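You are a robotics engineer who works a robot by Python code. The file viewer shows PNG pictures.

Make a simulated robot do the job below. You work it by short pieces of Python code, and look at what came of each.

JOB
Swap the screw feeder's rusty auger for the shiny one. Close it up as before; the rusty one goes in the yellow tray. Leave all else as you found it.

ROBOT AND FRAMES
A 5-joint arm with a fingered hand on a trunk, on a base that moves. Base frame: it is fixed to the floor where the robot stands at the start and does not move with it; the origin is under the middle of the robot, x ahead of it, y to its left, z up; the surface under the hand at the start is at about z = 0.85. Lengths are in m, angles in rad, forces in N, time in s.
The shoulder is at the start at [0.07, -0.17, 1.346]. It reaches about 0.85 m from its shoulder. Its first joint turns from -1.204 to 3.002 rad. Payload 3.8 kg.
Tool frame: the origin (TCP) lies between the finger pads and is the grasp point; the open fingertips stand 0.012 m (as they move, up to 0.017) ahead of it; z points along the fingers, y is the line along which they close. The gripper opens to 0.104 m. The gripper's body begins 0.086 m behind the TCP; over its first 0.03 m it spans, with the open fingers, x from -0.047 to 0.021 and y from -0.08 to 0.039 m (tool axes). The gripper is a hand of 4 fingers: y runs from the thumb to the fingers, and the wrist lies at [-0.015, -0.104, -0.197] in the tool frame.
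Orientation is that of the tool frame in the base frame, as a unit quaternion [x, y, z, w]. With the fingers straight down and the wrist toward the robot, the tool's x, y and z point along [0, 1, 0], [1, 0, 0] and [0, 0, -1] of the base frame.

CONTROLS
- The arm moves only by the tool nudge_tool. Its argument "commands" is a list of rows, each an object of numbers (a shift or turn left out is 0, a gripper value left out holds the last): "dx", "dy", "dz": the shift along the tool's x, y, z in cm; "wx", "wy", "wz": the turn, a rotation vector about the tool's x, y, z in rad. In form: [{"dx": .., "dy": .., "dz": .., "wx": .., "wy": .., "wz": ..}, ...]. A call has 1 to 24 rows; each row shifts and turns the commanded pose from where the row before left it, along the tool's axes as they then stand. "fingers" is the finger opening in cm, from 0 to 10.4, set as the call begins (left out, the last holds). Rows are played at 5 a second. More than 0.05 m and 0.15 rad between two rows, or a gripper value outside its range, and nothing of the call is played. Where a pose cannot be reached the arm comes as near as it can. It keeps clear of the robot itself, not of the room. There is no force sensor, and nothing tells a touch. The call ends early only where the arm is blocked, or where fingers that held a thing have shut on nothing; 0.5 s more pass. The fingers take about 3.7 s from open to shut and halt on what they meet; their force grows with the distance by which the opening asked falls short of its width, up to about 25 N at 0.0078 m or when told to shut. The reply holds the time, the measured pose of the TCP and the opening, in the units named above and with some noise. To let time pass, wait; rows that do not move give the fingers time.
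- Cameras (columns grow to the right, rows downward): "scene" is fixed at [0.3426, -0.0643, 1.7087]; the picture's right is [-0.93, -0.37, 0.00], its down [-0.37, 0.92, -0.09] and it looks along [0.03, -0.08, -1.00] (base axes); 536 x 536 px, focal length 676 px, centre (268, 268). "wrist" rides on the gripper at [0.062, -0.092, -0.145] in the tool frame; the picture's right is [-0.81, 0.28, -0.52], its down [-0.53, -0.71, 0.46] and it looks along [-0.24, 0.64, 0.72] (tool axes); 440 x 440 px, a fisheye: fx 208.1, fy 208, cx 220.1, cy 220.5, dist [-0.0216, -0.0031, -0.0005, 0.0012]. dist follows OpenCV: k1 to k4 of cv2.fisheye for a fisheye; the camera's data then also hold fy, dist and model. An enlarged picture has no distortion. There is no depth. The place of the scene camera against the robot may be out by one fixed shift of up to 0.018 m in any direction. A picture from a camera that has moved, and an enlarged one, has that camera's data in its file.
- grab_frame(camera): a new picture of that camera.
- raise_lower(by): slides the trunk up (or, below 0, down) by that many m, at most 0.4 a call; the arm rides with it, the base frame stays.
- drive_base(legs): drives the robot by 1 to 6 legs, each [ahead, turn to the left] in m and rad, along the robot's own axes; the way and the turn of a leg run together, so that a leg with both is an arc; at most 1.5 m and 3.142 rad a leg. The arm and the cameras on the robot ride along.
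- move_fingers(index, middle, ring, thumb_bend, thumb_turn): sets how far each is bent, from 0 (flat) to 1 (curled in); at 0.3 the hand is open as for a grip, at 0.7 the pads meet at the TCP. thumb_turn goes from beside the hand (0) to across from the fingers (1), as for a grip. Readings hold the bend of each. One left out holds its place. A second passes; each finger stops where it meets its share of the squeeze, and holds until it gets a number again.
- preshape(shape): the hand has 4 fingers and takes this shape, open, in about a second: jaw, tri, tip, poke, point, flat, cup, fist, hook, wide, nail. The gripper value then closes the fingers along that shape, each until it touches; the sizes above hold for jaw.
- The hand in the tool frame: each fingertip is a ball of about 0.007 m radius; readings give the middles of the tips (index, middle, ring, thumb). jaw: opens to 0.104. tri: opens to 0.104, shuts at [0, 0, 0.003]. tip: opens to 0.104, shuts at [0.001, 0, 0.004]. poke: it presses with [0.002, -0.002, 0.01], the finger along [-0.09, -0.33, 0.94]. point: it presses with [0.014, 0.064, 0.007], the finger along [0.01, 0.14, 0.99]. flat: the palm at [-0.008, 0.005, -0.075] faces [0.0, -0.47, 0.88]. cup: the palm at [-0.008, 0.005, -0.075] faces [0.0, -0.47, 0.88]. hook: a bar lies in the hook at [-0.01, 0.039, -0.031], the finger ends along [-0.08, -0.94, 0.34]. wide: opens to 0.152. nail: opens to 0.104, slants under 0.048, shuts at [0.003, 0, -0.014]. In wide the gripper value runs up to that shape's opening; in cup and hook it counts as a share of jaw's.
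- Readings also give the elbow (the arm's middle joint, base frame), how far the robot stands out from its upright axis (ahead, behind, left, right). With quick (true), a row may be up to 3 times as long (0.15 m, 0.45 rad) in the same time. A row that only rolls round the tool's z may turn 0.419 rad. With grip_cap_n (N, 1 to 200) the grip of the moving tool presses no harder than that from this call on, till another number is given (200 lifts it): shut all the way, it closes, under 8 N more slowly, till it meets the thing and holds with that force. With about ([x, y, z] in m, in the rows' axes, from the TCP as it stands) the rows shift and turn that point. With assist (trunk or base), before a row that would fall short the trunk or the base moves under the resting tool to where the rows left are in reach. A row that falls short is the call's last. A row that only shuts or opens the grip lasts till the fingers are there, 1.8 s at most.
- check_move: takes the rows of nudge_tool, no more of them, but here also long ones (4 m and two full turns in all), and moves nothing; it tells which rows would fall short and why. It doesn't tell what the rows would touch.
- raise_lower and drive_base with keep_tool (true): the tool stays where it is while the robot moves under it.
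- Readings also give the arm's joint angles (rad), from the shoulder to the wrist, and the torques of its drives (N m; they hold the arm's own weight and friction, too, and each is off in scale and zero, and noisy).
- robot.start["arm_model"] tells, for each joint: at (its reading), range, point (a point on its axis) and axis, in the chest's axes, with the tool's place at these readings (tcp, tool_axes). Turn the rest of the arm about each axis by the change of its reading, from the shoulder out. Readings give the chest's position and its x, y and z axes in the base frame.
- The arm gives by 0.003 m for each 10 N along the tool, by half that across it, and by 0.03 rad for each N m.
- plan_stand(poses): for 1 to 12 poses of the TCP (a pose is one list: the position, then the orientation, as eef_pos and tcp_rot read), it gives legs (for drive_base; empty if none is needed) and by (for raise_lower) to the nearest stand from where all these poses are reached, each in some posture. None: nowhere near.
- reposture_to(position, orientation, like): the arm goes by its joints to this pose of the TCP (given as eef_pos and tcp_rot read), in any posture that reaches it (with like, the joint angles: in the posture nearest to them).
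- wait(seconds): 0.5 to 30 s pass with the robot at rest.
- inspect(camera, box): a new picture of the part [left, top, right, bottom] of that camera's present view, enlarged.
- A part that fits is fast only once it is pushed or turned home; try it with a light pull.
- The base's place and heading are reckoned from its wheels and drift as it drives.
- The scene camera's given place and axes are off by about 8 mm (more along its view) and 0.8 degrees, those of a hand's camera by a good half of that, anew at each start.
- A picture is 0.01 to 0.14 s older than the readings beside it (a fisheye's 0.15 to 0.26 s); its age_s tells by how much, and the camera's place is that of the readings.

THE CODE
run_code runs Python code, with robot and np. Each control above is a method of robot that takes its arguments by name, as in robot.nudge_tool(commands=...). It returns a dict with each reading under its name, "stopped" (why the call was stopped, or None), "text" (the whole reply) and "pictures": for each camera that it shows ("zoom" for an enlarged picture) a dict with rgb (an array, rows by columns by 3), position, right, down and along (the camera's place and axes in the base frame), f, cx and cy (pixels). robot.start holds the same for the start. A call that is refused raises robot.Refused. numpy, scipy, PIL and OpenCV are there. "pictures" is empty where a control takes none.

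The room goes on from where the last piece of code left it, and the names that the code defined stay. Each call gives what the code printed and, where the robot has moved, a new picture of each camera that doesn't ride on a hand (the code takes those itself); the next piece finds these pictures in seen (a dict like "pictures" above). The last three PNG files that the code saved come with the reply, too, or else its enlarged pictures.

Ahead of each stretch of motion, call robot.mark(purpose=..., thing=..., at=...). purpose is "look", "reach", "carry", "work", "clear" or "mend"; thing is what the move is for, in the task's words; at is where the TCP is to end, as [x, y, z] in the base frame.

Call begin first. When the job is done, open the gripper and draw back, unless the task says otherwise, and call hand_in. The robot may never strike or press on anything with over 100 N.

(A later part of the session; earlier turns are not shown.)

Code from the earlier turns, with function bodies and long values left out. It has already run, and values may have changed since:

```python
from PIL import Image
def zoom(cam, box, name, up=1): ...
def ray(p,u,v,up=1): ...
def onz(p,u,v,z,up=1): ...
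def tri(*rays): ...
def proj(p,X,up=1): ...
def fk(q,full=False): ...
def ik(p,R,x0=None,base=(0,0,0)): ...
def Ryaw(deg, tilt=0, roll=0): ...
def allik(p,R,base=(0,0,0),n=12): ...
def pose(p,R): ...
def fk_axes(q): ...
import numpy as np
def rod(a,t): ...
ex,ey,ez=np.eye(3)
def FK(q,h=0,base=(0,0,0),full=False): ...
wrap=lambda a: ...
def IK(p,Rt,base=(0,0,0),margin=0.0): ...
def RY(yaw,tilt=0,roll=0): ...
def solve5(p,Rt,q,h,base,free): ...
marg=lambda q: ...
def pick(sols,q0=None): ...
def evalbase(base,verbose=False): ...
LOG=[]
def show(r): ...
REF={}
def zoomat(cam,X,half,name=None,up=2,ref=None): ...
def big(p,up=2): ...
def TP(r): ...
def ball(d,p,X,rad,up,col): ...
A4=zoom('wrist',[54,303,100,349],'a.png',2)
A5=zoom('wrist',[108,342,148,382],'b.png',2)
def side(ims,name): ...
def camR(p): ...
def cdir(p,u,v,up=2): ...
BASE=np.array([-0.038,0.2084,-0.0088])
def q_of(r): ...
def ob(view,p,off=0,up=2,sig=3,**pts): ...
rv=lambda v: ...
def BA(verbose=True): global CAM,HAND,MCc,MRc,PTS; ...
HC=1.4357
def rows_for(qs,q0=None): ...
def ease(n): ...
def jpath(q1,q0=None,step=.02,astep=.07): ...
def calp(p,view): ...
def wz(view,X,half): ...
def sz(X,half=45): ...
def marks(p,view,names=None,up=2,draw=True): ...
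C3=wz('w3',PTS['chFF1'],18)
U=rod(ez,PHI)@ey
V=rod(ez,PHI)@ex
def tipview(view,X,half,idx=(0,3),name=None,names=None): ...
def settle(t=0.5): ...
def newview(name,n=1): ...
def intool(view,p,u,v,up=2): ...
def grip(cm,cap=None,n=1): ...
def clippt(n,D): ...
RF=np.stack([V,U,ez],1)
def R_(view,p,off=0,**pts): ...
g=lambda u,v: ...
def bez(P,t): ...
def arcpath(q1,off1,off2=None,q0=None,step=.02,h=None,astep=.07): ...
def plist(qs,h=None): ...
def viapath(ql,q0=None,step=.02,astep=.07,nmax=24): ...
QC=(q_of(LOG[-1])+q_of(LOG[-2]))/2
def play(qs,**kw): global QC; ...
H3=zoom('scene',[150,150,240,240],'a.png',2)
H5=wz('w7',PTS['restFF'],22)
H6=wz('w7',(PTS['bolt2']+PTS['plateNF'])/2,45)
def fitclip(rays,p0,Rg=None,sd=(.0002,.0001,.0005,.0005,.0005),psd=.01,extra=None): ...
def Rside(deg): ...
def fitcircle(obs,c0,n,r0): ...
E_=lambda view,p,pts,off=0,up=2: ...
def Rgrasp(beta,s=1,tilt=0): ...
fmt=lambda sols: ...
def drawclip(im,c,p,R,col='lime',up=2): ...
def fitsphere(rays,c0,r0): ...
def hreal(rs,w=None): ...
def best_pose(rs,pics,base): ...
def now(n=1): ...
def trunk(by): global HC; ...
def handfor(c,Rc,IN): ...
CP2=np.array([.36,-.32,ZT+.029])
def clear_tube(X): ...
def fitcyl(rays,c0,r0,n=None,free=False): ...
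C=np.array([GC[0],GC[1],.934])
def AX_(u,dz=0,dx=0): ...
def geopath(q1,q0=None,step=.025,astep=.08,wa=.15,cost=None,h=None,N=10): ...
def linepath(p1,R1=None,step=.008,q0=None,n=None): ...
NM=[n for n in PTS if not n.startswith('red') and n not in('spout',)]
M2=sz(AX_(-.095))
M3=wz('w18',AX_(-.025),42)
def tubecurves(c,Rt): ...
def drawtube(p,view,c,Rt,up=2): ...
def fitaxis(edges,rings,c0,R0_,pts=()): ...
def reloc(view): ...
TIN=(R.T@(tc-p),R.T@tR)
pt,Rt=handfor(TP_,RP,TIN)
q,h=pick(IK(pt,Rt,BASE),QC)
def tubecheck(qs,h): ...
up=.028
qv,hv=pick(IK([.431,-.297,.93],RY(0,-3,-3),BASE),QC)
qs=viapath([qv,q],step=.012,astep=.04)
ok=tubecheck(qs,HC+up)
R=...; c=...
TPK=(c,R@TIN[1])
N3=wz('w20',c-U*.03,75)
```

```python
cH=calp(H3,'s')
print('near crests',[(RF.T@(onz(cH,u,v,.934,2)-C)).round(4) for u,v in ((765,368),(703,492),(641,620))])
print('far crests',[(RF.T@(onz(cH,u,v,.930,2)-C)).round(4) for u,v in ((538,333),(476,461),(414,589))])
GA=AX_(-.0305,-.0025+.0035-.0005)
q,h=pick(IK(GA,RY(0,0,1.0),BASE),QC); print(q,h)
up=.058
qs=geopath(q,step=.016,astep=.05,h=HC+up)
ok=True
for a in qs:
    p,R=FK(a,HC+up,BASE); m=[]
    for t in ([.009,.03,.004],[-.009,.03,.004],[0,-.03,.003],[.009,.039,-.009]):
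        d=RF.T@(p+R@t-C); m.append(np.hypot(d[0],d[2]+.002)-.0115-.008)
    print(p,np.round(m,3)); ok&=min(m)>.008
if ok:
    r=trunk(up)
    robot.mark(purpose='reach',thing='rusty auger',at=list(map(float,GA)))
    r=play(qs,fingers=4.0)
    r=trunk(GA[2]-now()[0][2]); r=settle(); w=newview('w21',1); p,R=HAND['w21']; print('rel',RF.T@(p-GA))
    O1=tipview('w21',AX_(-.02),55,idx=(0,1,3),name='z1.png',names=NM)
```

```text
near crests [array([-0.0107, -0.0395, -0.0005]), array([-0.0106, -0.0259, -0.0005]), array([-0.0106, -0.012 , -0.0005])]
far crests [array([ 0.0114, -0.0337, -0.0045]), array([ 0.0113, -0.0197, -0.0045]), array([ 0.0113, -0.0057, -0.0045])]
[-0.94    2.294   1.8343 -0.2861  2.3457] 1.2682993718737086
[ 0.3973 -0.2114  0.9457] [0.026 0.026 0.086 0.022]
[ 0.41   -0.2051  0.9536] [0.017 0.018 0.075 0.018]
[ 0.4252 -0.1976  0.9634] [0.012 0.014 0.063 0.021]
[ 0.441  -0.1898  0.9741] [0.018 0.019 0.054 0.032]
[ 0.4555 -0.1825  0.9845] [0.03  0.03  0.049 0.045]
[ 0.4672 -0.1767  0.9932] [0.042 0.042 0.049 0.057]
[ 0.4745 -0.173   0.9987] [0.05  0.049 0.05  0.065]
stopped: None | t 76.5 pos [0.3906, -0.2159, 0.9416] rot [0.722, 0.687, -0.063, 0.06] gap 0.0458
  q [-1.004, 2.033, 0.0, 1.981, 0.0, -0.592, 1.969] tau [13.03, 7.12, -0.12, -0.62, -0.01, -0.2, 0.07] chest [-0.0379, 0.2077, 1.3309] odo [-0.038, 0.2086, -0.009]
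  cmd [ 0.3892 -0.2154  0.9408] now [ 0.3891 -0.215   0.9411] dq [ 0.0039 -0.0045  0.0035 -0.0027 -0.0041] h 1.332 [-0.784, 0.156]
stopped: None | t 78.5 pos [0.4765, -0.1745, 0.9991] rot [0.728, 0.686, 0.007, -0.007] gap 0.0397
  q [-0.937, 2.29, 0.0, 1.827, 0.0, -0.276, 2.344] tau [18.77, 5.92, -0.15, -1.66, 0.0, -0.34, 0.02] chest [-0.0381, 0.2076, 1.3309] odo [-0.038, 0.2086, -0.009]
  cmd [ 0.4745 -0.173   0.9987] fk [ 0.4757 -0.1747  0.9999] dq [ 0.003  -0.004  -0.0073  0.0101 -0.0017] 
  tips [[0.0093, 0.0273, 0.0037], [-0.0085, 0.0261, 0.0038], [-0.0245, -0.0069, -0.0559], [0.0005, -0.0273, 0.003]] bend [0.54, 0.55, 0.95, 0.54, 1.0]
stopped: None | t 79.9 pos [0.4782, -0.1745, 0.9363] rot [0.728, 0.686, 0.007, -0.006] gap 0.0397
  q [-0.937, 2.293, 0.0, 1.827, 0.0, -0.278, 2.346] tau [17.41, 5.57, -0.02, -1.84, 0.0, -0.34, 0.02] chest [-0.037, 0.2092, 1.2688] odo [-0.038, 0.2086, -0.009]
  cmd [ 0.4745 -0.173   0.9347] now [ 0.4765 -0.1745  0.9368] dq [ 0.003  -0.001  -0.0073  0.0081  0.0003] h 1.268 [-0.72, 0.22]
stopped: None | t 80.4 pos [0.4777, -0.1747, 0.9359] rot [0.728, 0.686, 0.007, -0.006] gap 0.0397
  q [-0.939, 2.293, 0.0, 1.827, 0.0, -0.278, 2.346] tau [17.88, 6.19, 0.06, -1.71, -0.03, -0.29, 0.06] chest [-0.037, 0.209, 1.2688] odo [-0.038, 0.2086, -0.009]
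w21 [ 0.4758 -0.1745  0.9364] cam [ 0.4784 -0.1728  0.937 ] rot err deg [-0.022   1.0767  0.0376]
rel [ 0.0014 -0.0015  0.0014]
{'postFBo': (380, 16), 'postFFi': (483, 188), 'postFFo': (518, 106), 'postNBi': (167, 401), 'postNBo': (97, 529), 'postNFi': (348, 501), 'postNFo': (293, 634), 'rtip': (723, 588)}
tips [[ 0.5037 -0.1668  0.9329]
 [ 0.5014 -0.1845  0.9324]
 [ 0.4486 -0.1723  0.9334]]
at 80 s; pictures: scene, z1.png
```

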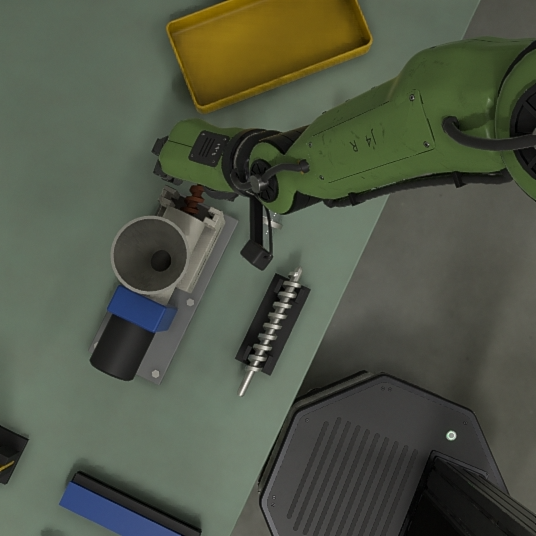

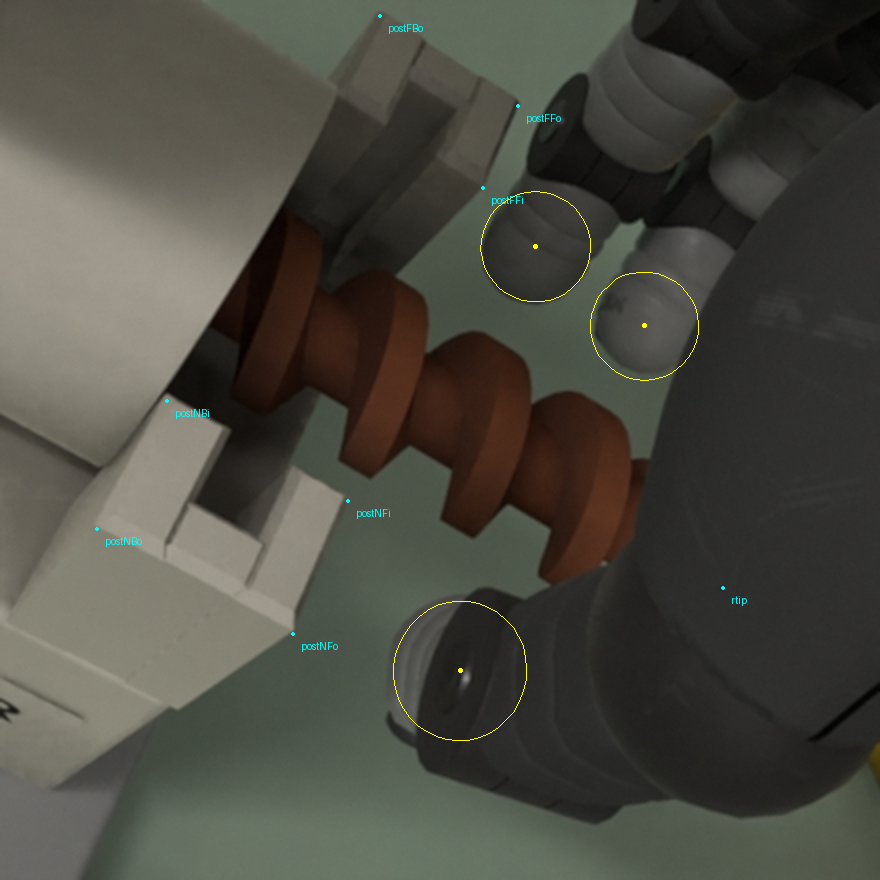

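```python
pc=FK(QC,HC,BASE)[0]
qs=linepath(pc-V*.0014-ez*.0018,n=1)
r=play(qs+[qs[-1]]*6,fingers=0,grip_cap_n=200)
r=settle(); print(r['fingertips']); w=newview('w22',1); p,R=HAND['w22']; print('rel',RF.T@(p-GA))
O2=tipview('w22',AX_(-.02),55,idx=(0,1,3),name='z1.png',names=NM)
```

```text
stopped: None | t 82.2 pos [0.4759, -0.1742, 0.9331] rot [0.729, 0.684, 0.006, -0.007] gap 0.0121
  q [-0.942, 2.29, 0.0, 1.829, 0.0, -0.283, 2.344] tau [18.17, 6.46, 0.06, -1.74, -0.03, -0.17, 0.04] chest [-0.0369, 0.2087, 1.2688] odo [-0.038, 0.2086, -0.009]
  cmd [ 0.4731 -0.1729  0.9329] fk [ 0.4744 -0.1751  0.9339] dq [ 0.002  -0.004  -0.0054  0.003  -0.0018] 
  tips [[0.0099, 0.0118, 0.0053], [-0.009, 0.0134, 0.0028], [-0.025, -0.007, -0.06], [-0.0003, -0.0161, 0.0018]] bend [0.65, 0.66, 0.98, 0.63, 1.0]
stopped: None | t 82.7 pos [0.4761, -0.1742, 0.933] rot [0.729, 0.684, 0.006, -0.007] gap 0.0111
  q [-0.942, 2.29, 0.0, 1.829, 0.0, -0.284, 2.346] tau [18.11, 6.77, -0.11, -1.58, 0.0, -0.17, -0.02] chest [-0.0369, 0.2087, 1.2688] odo [-0.038, 0.2086, -0.009]
[[0.0105, 0.0111, 0.0054], [-0.0101, 0.0116, 0.0021], [-0.0247, -0.0059, -0.0642], [-0.0003, -0.0161, 0.0018]]
w22 [ 0.4745 -0.1752  0.9334] cam [ 0.4757 -0.1743  0.9326] rot err deg [-0.0056  1.0378  0.2781]
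rel [ 0.0001 -0.0023 -0.0016]
{'postFBo': (378, 7), 'postFFi': (483, 181), 'postFFo': (518, 99), 'postNBi': (166, 393), 'postNBo': (95, 522), 'postNFi': (349, 495), 'postNFo': (294, 628), 'rtip': (726, 585)}
tips [[ 0.4863 -0.1654  0.9282]
 [ 0.4854 -0.186   0.9312]
 [ 0.4584 -0.1745  0.9316]]
at 83 s; pictures: scene, z1.png
```

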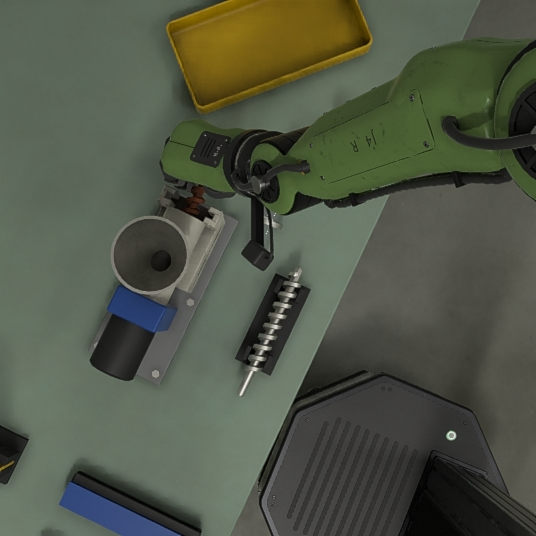

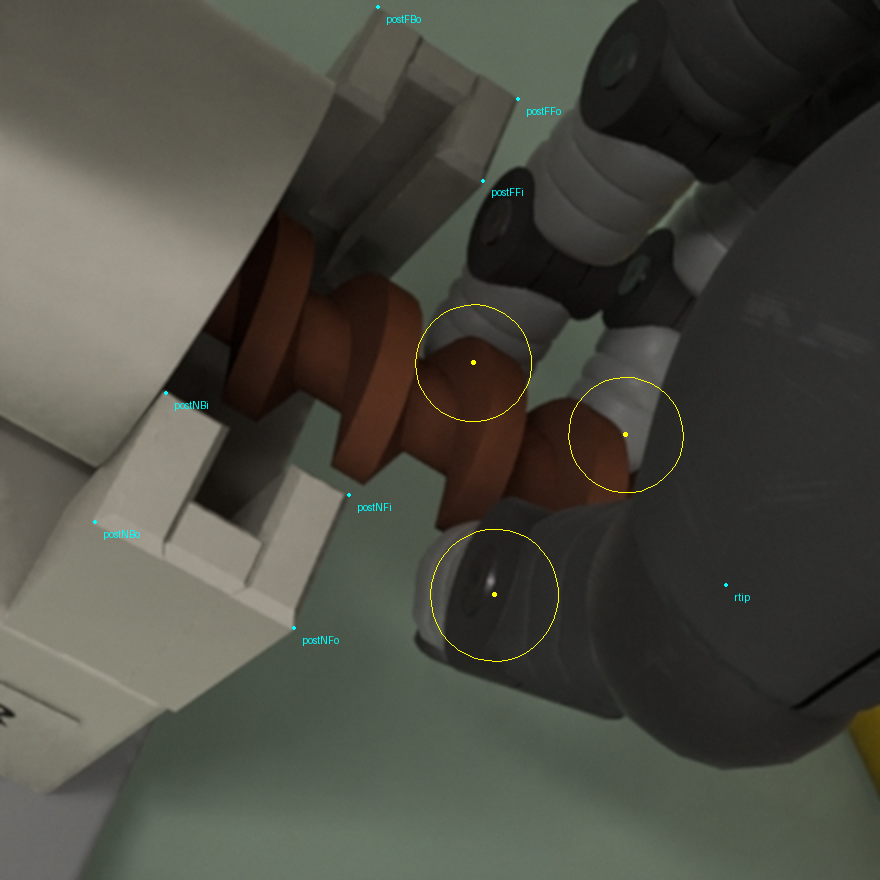

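```python
pc=FK(QC,HC,BASE)[0]; PA0=pc.copy()
robot.mark(purpose='work',thing='rusty auger, pulled out of the feeder',at=list(map(float,pc-U*.046)))
r=play(linepath(pc-U*.046+ez*.002,step=.006))
r=settle(); print(r['fingertips']); w=newview('w23',1); p,R=HAND['w23']; print('rel',RF.T@(p-C))
O3=tipview('w23',AX_(-.04),62,idx=(0,1,3),name='z1.png',names=NM); O4=sz(AX_(-.03)); marks(O4,'s',NM).save('z2.png')
```

```text
stopped: None | t 84.8 pos [0.4739, -0.2211, 0.9353] rot [0.728, 0.685, 0.017, 0.006] gap 0.012
  q [-0.908, 2.152, 0.0, 1.744, 0.0, -0.197, 2.204] tau [17.17, 8.4, 0.09, -2.36, 0.0, -0.28, 0.12] chest [-0.0368, 0.2087, 1.2688] odo [-0.038, 0.2086, -0.009]
  cmd [ 0.4704 -0.2188  0.9349] fk [ 0.4709 -0.2203  0.9349] dq [-0.0018  0.0009 -0.0057  0.0042  0.0018] 
  tips [[0.0028, 0.0123, 0.0038], [-0.0112, 0.0118, 0.0022], [-0.025, -0.0034, -0.0654], [-0.0009, -0.0166, 0.003]] bend [0.66, 0.67, 1.0, 0.63, 1.0]
stopped: None | t 85.3 pos [0.474, -0.2215, 0.9358] rot [0.728, 0.685, 0.018, 0.007] gap 0.0106
  q [-0.906, 2.15, 0.0, 1.744, 0.0, -0.195, 2.203] tau [17.2, 8.6, 0.07, -1.91, -0.04, -0.31, 0.11] chest [-0.0368, 0.209, 1.2674] odo [-0.038, 0.2086, -0.009]
[[0.0096, 0.0125, 0.0047], [-0.0096, 0.0117, 0.0035], [-0.025, -0.0034, -0.0654], [-0.0001, -0.0176, 0.0032]]
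w23 [ 0.4709 -0.2202  0.9354] cam [ 0.474  -0.2199  0.9357] rot err deg [-1.7734  1.0822  0.088 ]
rel [-0.0007 -0.0779  0.0009]
{'plateNF': (8, 844), 'postFFi': (374, 144), 'postFFo': (420, 83), 'postNBi': (17, 284), 'postNFi': (196, 384), 'postNFo': (121, 489), 'rtip': (605, 514), 'tray1': (844, 556)}
tips [[ 0.4841 -0.2113  0.9313]
 [ 0.4821 -0.2305  0.9321]
 [ 0.4535 -0.2192  0.9316]]
{'plateNF': (970, 974), 'postFBo': (9, 729), 'postFFi': (234, 606), 'postFFo': (102, 542), 'postNBi': (550, 988), 'postNBo': (684, 1051), 'postNFi': (640, 799), 'postNFo': (777, 862), 'rtip': (679, 262)}
at 85 s; pictures: scene, z1.png, z2.png
```

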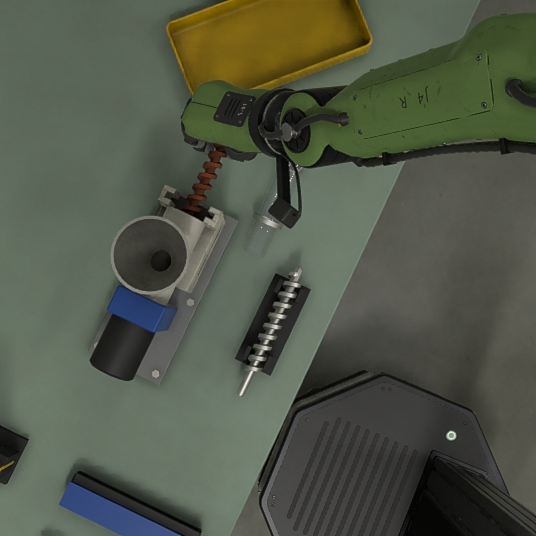

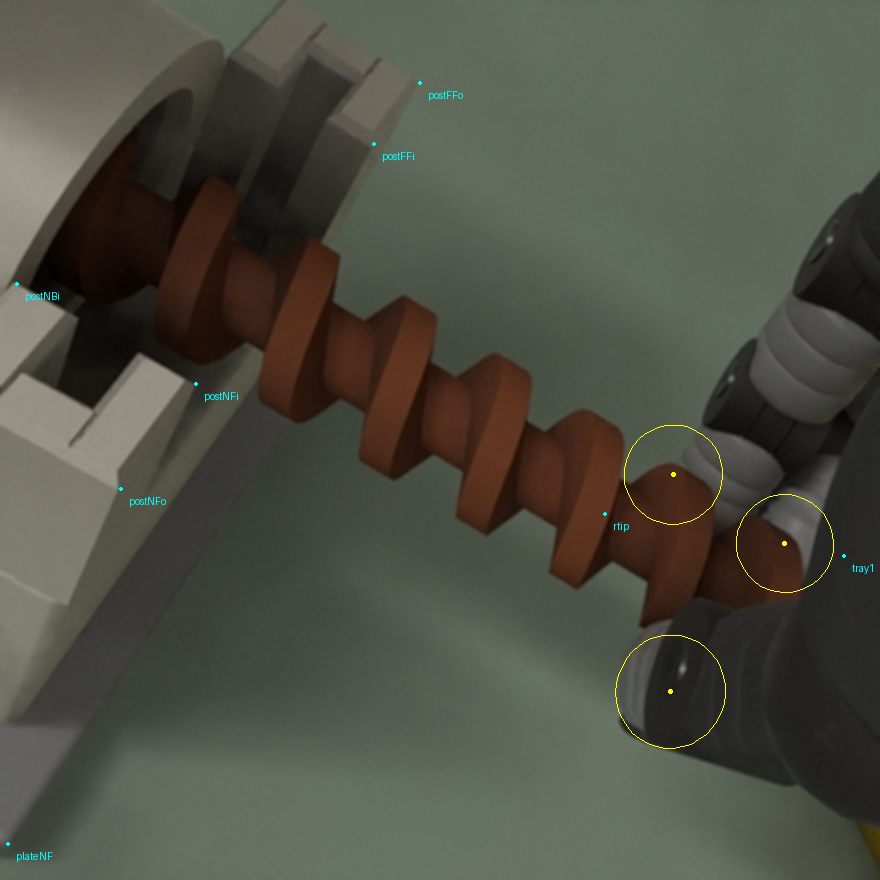

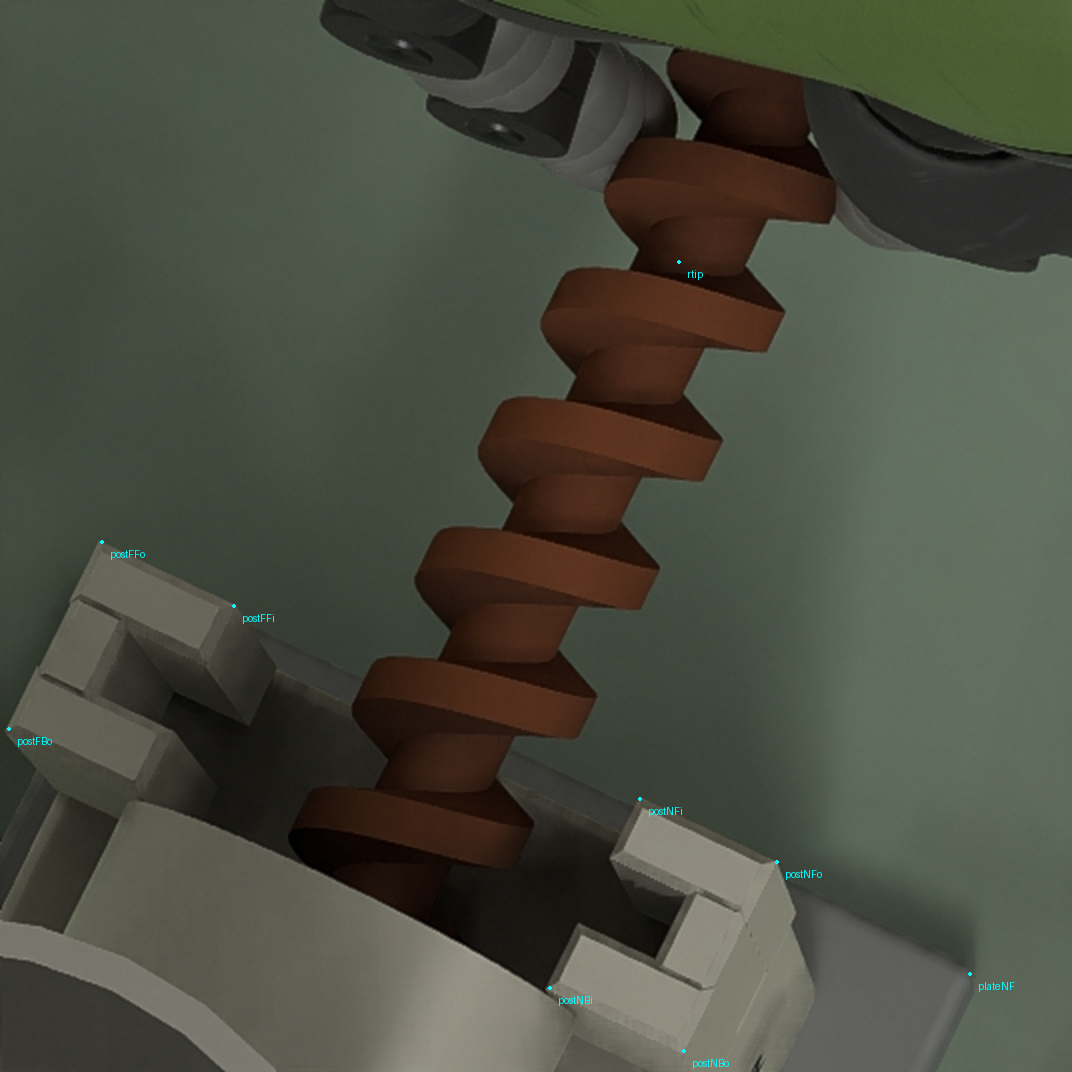

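```python
RA=.0112
ac,aR=fitaxis([(E_('s',O4,[(612,168),(550,298),(487,428),(424,556),(361,686),(298,815),(777,331),(714,460),(651,589),(588,717),(525,846)])+E_('w23',O3,[(227,184),(326,245),(422,304),(514,362),(602,418),(185,355),(283,413),(378,470),(472,525),(564,580)]),RA)],[],AX_(-.078),RF)
print('at flights end',RF.T@(ac+aR[:,1]*.11-C))
print('before the pull'); _=fitaxis([(E_('w22',O2,[(296,222),(399,283),(500,346),(245,410),(348,475),(450,535)]),RA)],[],AX_(-.03,-.003),RF)
print('free'); _=fitaxis([(E_('w21',O1,[(303,220),(404,280),(506,340),(604,402),(250,403),(355,468),(457,528)])+E_('s',H3,[(767,367),(705,492),(642,620),(538,333),(476,461),(414,589)])+E_('w18',M3,[(573,440),(672,503),(470,375),(365,308),(625,650),(520,590),(410,527)]),RA)],[],AX_(-.03,-.003),RF)
print('shiny'); sc,sR=fitaxis([(E_('s',REF['shiny1'],[(729,367),(671,490),(613,614),(554,738),(495,863),(436,988),(514,340),(455,464),(397,588),(339,712),(280,838),(221,961)])+E_('s',REF['shiny2'],[(852,89),(794,214),(736,340),(677,465),(617,590),(636,60),(577,186),(519,310),(459,436),(418,565)])+E_('w3',C3,[(974,355),(1135,398),(1287,443),(1013,757),(1182,793)],880)+E_('w1',A5,[(995,111),(1091,154),(1185,193),(1277,234),(1368,272),(1456,311),(908,323),(1009,364),(1110,405),(1207,444),(1302,482)],880)+E_('w1',A4,[(593,384),(670,418),(746,450),(820,482),(432,510),(517,547),(600,581),(680,613),(758,644),(836,675)])+E_('w7',H6,[(940,752)],880),RA)],[],PTS['stip'],RF,pts=[(ray(calp(H5,'w7'),339,592,2),0),(ray(calp(REF['shiny1'],'s'),722,137,2),0)])
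print(sc, 'length', (onz(calp(REF['shiny2'],'s'),362,905,sc[2],2)-sc)@U,'flights end',(onz(calp(REF['shiny2'],'s'),490,612,sc[2]+.01,2)-sc)@U)
for n in ('chFF1','chFF2','chFB1','chFB2','chNF1'): print(n,RF.T@(PTS[n]-sc))
```

```text
c rel [-0.0011 -0.078  -0.0004] +- [0.0008 0.01   0.0014] yaw(+V) -0.08 pitch(rear up) -0.09 +- [0.59 1.35] 
 res [-0.7 -0.8 -0.8 -0.8 -0.8 -0.8 -0.5 -0.5 -0.6 -0.6 -0.7 -0.3 -0.4 -0.5 -0.7 -1.  -1.8 -1.5 -1.2 -1.  -0.7]
at flights end [-0.0012  0.032  -0.0005]
before the pull
c rel [ 0.0045 -0.0313 -0.0103] +- [0.0023 0.0099 0.0029] yaw(+V) 5.85 pitch(rear up) -7.34 +- [4.25 6.55] 
 res [-0.1  0.1 -0.  -0.2  0.1 -0. ]
free
c rel [ 0.0006 -0.03   -0.0025] +- [0.0006 0.01   0.0005] yaw(+V) -0.47 pitch(rear up) 0.09 +- [1.1  1.83] 
 res [ 0.   0.1  0.2 -0.2 -2.  -1.4 -1.1 -0.1 -0.3 -0.4 -0.9 -0.9 -0.8 -0.9 -1.2 -0.7 -0.4 -0.4 -0.3 -0.3]
shiny
c rel [-0.145   0.0029 -0.0486] +- [0.0001 0.0002 0.0006] yaw(+V) -0.39 pitch(rear up) -5.19 +- [0.11 0.86] 
 res [-0.8 -0.8 -0.8 -0.9 -0.9 -1.  -0.5 -0.4 -0.4 -0.4 -0.4 -0.2 -0.9 -0.9 -0.8 -0.8 -1.  -0.1 -0.1 -0.1  0.  -1.8 -1.1 -1.  -1.2 -0.2 -0.4 -0.7 -0.8
 -0.7 -0.8 -0.7 -0.8 -0.2 -0.2 -0.3 -0.4 -0.4 -0.8 -0.9 -0.8 -0.8 -0.4 -0.1 -0.1 -0.2 -0.3 -0.4  0.6 -0.1  0.2  0.1  0.1 -0.2  0. ]
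[ 0.3318 -0.1309  0.8859] length 0.17284286820903627 flights end 0.13996752298441004
chFF1 [ 0.0166  0.0243 -0.0025]
chFF2 [ 0.0166  0.0418 -0.0026]
chFB1 [ 0.0165  0.1142 -0.0025]
chFB2 [ 0.0164  0.1316 -0.0025]
chNF1 [-0.0168  0.0242 -0.0025]
at 85 s; pictures: none, as the robot has not moved
```

```python
RA=.0106
ac,aR=fitaxis([(E_('s',O4,[(612,168),(550,298),(487,428),(424,556),(361,686),(298,815),(777,331),(714,460),(651,589),(588,717),(525,846)])+E_('w23',O3,[(227,184),(326,245),(422,304),(514,362),(602,418),(283,413),(378,470),(472,525),(564,580)]),RA)],[],AX_(-.078),RF)
print('at flights end',RF.T@(ac+aR[:,1]*.11-C))
print('free'); _=fitaxis([(E_('w21',O1,[(303,220),(404,280),(506,340),(604,402),(355,468),(457,528)])+E_('s',H3,[(767,367),(705,492),(642,620),(538,333),(476,461),(414,589)])+E_('w18',M3,[(573,440),(672,503),(470,375),(365,308),(625,650),(520,590),(410,527)]),RA)],[],AX_(-.0617,-.003),RF,pts=[(ray(calp(M3,'w18'),806,673,2),0),(ray(calp(M2,'s'),382,836,2),0)])
print('shiny'); sc,sR=fitaxis([(E_('s',REF['shiny1'],[(729,367),(671,490),(613,614),(554,738),(495,863),(436,988),(514,340),(455,464),(397,588),(339,712),(280,838),(221,961)])+E_('s',REF['shiny2'],[(852,89),(794,214),(736,340),(677,465),(617,590),(636,60),(577,186),(519,310),(459,436),(418,565)])+E_('w3',C3,[(974,355),(1135,398),(1287,443),(1013,757),(1182,793)],880)+E_('w1',A5,[(995,111),(1091,154),(1185,193),(1277,234),(1368,272),(1456,311),(908,323),(1009,364),(1110,405),(1207,444),(1302,482)],880)+E_('w1',A4,[(593,384),(670,418),(746,450),(820,482),(432,510),(517,547),(600,581),(680,613),(758,644),(836,675)])+E_('w7',H6,[(940,752)],880),RA)],[],PTS['stip'],RF,pts=[(ray(calp(H5,'w7'),339,592,2),0),(ray(calp(REF['shiny1'],'s'),722,137,2),0),(ray(calp(REF['shiny2'],'s'),362,905,2),.173),(ray(calp(A4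,'w1'),234,364,2),.173)])
for r in LOG[-7:]: print(r['joint torques'])
```

```text
c rel [-0.0011 -0.078  -0.0006] +- [0.0006 0.01   0.0008] yaw(+V) -0.25 pitch(rear up) 0.89 +- [0.34 0.88] 
 res [ 0.  -0.1 -0.2 -0.1 -0.2 -0.1  0.  -0.  -0.  -0.1 -0.2 -0.1 -0.1 -0.1 -0.3 -0.5 -0.7 -0.5 -0.4 -0.1]
at flights end [-0.0016  0.032   0.0011]
free
c rel [ 0.0003 -0.0617 -0.0027] +- [0.0003 0.0002 0.0006] yaw(+V) -0.25 pitch(rear up) 1.29 +- [0.45 0.85] 
 res [ 0.1  0.3  0.7  0.5 -0.7 -0.6  0.1 -0.  -0.1  0.  -0.  -0.1 -0.4 -0.5 -0.4 -0.4 -0.   0.2  0.4  0.   0.3  0.1 -0.  -0.1  0. ]
shiny
c rel [-0.1448  0.0029 -0.0485] +- [0.0001 0.0002 0.0005] yaw(+V) -0.25 pitch(rear up) -1.18 +- [0.08 0.48] 
 res [-0.  -0.1 -0.  -0.1 -0.2 -0.2 -0.1 -0.  -0.  -0.1 -0.1  0.  -0.2 -0.1 -0.1 -0.1 -0.2  0.2  0.2  0.2  0.2 -1.6 -0.1 -0.2 -0.4  0.  -0.   0.1 -0.1
 -0.  -0.2 -0.1 -0.3 -0.1 -0.1  0.   0.   0.1  0.1 -0.1 -0.1 -0.1 -0.6 -0.2 -0.1 -0.1 -0.1 -0.1  0.4 -0.1  0.3  0.1  0.1 -0.1  0.   0.3  0.5  0.1
 -0.2  3.3  0.7]
[18.77, 5.92, -0.15, -1.66, 0.0, -0.34, 0.02]
[17.41, 5.57, -0.02, -1.84, 0.0, -0.34, 0.02]
[17.88, 6.19, 0.06, -1.71, -0.03, -0.29, 0.06]
[18.17, 6.46, 0.06, -1.74, -0.03, -0.17, 0.04]
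[18.11, 6.77, -0.11, -1.58, 0.0, -0.17, -0.02]
[17.17, 8.4, 0.09, -2.36, 0.0, -0.28, 0.12]
[17.2, 8.6, 0.07, -1.91, -0.04, -0.31, 0.11]
at 85 s; pictures: none, as the robot has not moved
```

```python
SC,SR=sc,rod(ez,np.radians(.25))@RF
r=play(linepath(PA0-U*.129+ez*.002+V*.0005,step=.009))
r=settle(); print(r['fingertips']); w=newview('w24',1); p,R=HAND['w24']; print('rel',RF.T@(p-C))
O5=wz('w24',AX_(-.09),70); marks(O5,'w24',NM).save('z1.png'); O6=sz(AX_(-.07),55); marks(O6,'s',NM).save('z2.png')
O7=wz('w24',AX_(.005),25); im=np.array(big(O7)).astype(float); Image.fromarray((255*(im/255)**.55).astype('uint8')).save('z3.png')
TC=np.mean([PTS['tray%d'%i] for i in (1,2,3,4)],0); TL=(PTS['tray1']+PTS['tray4']-PTS['tray2']-PTS['tray3']); TL[2]=0; print(TC,np.linalg.norm(TL)/2); TL/=np.linalg.norm(TL); TW=np.cross(TL,ez)
print('tray yaw rel',np.degrees(np.arctan2(-TL@V,TL@U)))
for yaw in (-43,-38,-33,-28):
    for tilt in (0,-5,-10,-15,-20):
        g=TC-TL*.048+TW*.003; g[2]=.868
        s_=[a for a in IK(g,RY(yaw,tilt),BASE,.03) if a[0][0]<.6]
        if s_: print(yaw,tilt,fmt(s_))
```

```text
stopped: None | t 87.7 pos [0.4673, -0.3029, 0.9361] rot [0.728, 0.685, 0.014, -0.001] gap 0.0043
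  q [-0.913, 2.042, 0.0, 1.485, 0.0, 0.068, 2.096] tau [16.23, 9.02, -0.03, -2.04, 0.0, -0.2, 0.07] chest [-0.0369, 0.2083, 1.2673] odo [-0.038, 0.2087, -0.009]
  cmd [ 0.4659 -0.3017  0.9349] fk [ 0.4672 -0.3024  0.9375] dq [ 0.0071 -0.0037 -0.0023  0.0044 -0.0011] 
  tips [[0.0081, 0.0049, 0.0033], [-0.0091, 0.0032, 0.0011], [-0.025, -0.0034, -0.0654], [0.0009, -0.001, -0.0012]] bend [0.71, 0.72, 1.0, 0.69, 1.0]
stopped: None | t 88.2 pos [0.4674, -0.3028, 0.9361] rot [0.728, 0.685, 0.014, -0.001] gap 0.0001
  q [-0.913, 2.042, 0.0, 1.485, 0.0, 0.068, 2.096] tau [16.0, 9.19, -0.11, -2.04, 0.01, -0.03, 0.06] chest [-0.0369, 0.2082, 1.2673] odo [-0.038, 0.2086, -0.009]
[[0.0089, 0.0048, 0.0051], [-0.0087, 0.0048, 0.0033], [-0.0251, -0.0074, -0.0559], [-0.0012, -0.0094, 0.0027]]
w24 [ 0.4672 -0.3024  0.9365] cam [ 0.4687 -0.3016  0.9366] rot err deg [-1.1456  1.1943  0.0575]
rel [ 0.0004 -0.1602  0.002 ]
{'postFFi': (131, 29), 'rtip': (354, 363), 'tray1': (713, 484)}
{'postFFi': (143, 895), 'postFFo': (34, 843), 'postNFi': (475, 1054), 'rtip': (507, 614), 'tray1': (372, 92)}
[ 0.4759 -0.3873  0.8834] 0.23132263291553878
tray yaw rel -43.066112121460286
-43 -15 [([0.39, 0.63, 0.43, -0.16, 0.76], 1.441), ([0.51, 0.61, 0.21, -0.03, 0.69], 1.447)]
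-43 -20 [([0.04, 0.82, 1.16, -0.57, 1.05], 1.335)]
-38 -15 [([-1.08, 2.0, 1.44, -0.47, 2.56], 1.223)]
-38 -20 [([-0.93, 1.89, 1.54, -0.58, 2.4], 1.196), ([0.15, 0.72, 0.85, -0.27, 0.88], 1.395), ([0.49, 0.62, 0.18, 0.14, 0.65], 1.445)]
-33 -10 [([-1.07, 1.99, 1.37, -0.29, 2.5], 1.225)]
-33 -15 [([-0.95, 1.9, 1.45, -0.39, 2.36], 1.205)]
-33 -20 [([-0.79, 1.78, 1.53, -0.49, 2.18], 1.186)]
-28 -5 [([-1.09, 2.01, 1.28, -0.09, 2.46], 1.225)]
-28 -10 [([-0.98, 1.93, 1.36, -0.21, 2.35], 1.211)]
-28 -15 [([-0.85, 1.83, 1.44, -0.3, 2.2], 1.196)]
-28 -20 [([-0.71, 1.69, 1.5, -0.38, 2.02], 1.183)]
at 88 s; pictures: scene, z1.png, z2.png, z3.png
```

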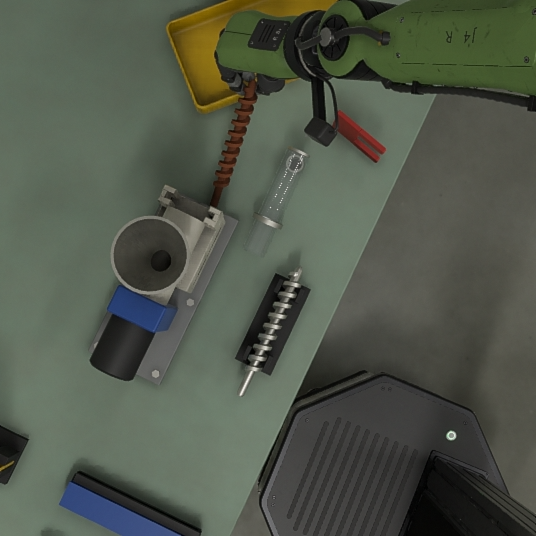

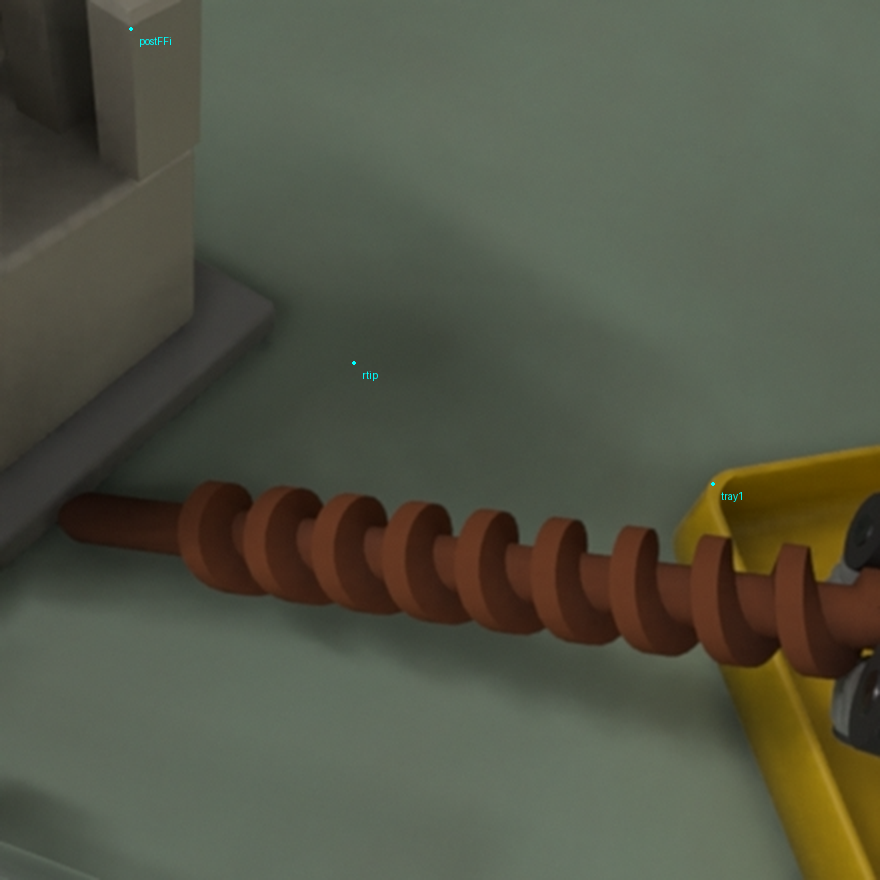

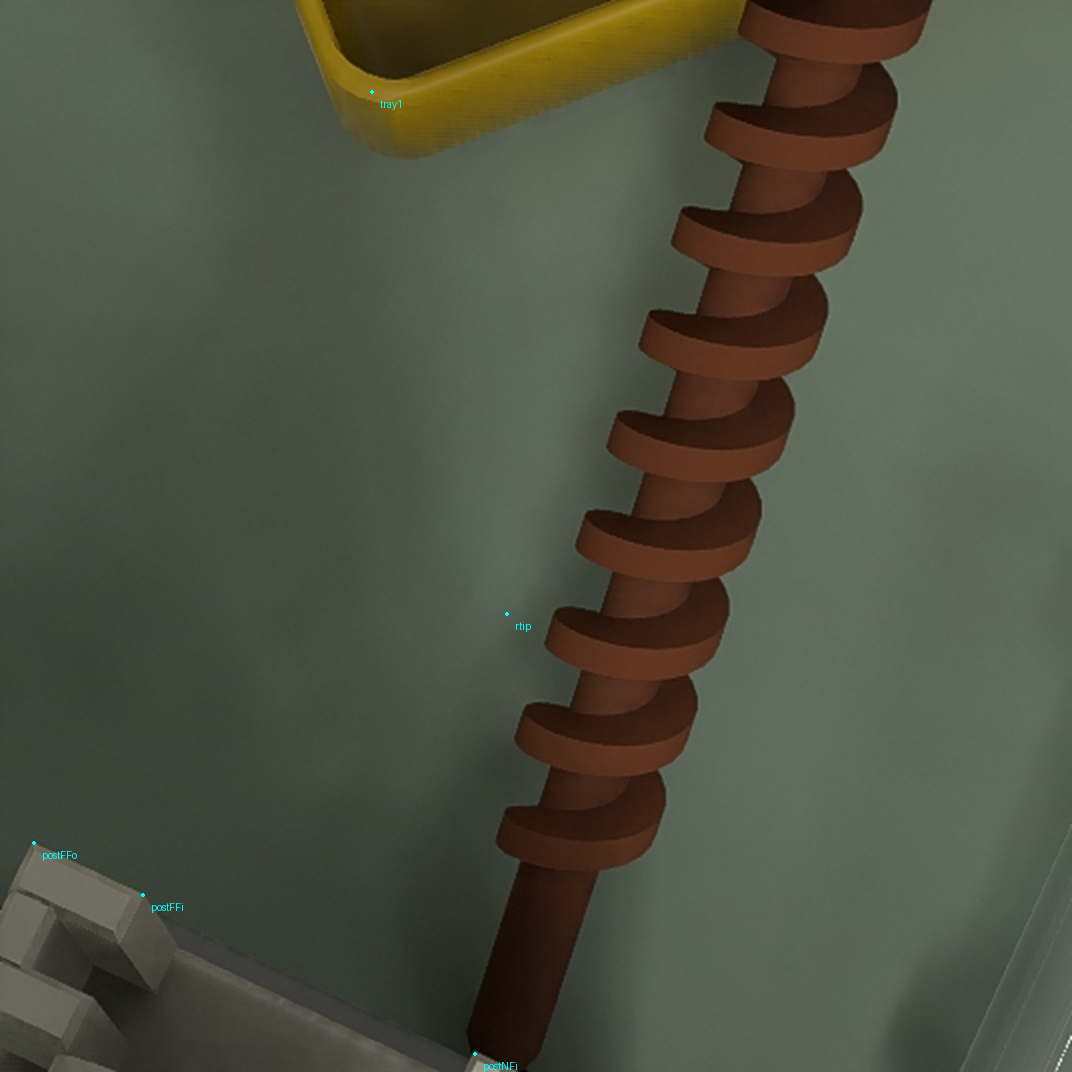

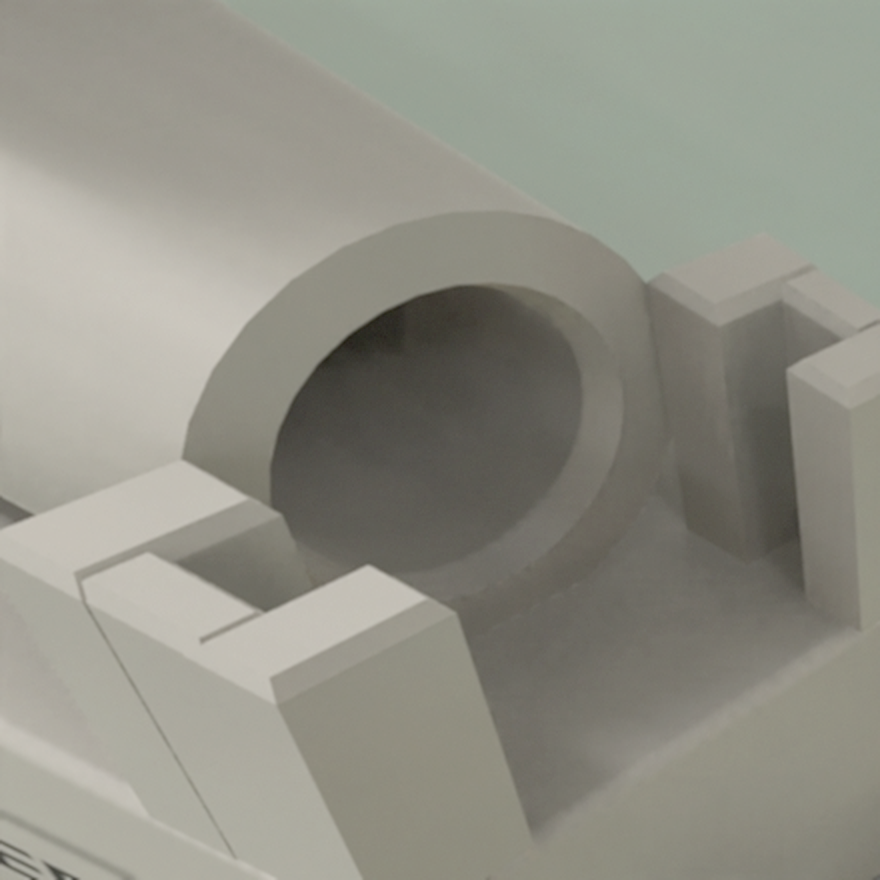

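```python
Rg=RF@rod(ex,np.radians(-33))
ac,aR=fitaxis([(E_('s',O6,[(709,120),(676,222),(644,325),(612,428),(581,527),(549,624),(519,720),(500,822),(893,122),(858,228),(824,331),(790,432),(757,532),(725,630),(693,726),(661,820)])+E_('w24',O5,[(218,481),(285,486),(352,493),(420,501),(490,509),(562,517),(637,526),(714,535),(793,544),(245,594),(310,603),(375,613),(442,623),(512,633),(584,644),(660,655),(738,666),(820,677)]),RA)],[],np.array([.467,-.31,.95]),Rg,pts=[(ray(calp(O5,'w24'),64,517,2),.173)])
print('tip',ac,'shank',ac+aR[:,1]*.173); p,R=HAND['w24']; print('tip in hand',R.T@(ac-p),'dir',R.T@aR[:,1])
O8=tipview('w24',p+ez*.005,45,idx=(0,1,3),name='z1.png',names=NM)
O9=zoom('scene',[195,130,325,260],'a.png',2); drawtube(O9,'s',*TPK).save('z2.png')
big(w).save('z3.png')
```

```text
c rel [-0.0049 -0.1561  0.023 ] +- [0.0003 0.0011 0.0005] yaw(+V) -3.04 pitch(rear up) -37.50 +- [0.21 0.39] 
 res [-0.3 -0.2 -0.2 -0.2 -0.2  0.   0.  -1.5  0.   0.  -0.  -0.1 -0.1 -0.1 -0.1 -0.3 -0.5 -0.1 -0.1 -0.2 -0.2 -0.2 -0.4 -0.5 -0.5 -0.7 -0.7 -0.6 -0.5
 -0.5 -0.3 -0.3 -0.3 -0.4 -0.1  0.2  0. ]
tip [ 0.4621 -0.2981  0.9575] shank [ 0.4631 -0.1608  0.8522]
tip in hand [ 0.0045 -0.0049 -0.021 ] dir [ 0.7794 -0.0551  0.6241]
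{'tray1': (66, 105)}
tips [[ 0.4726 -0.2937  0.9317]
 [ 0.4715 -0.3113  0.9331]
 [ 0.4578 -0.303   0.9336]]
at 88 s; pictures: a.png, z2.png, z3.png
```

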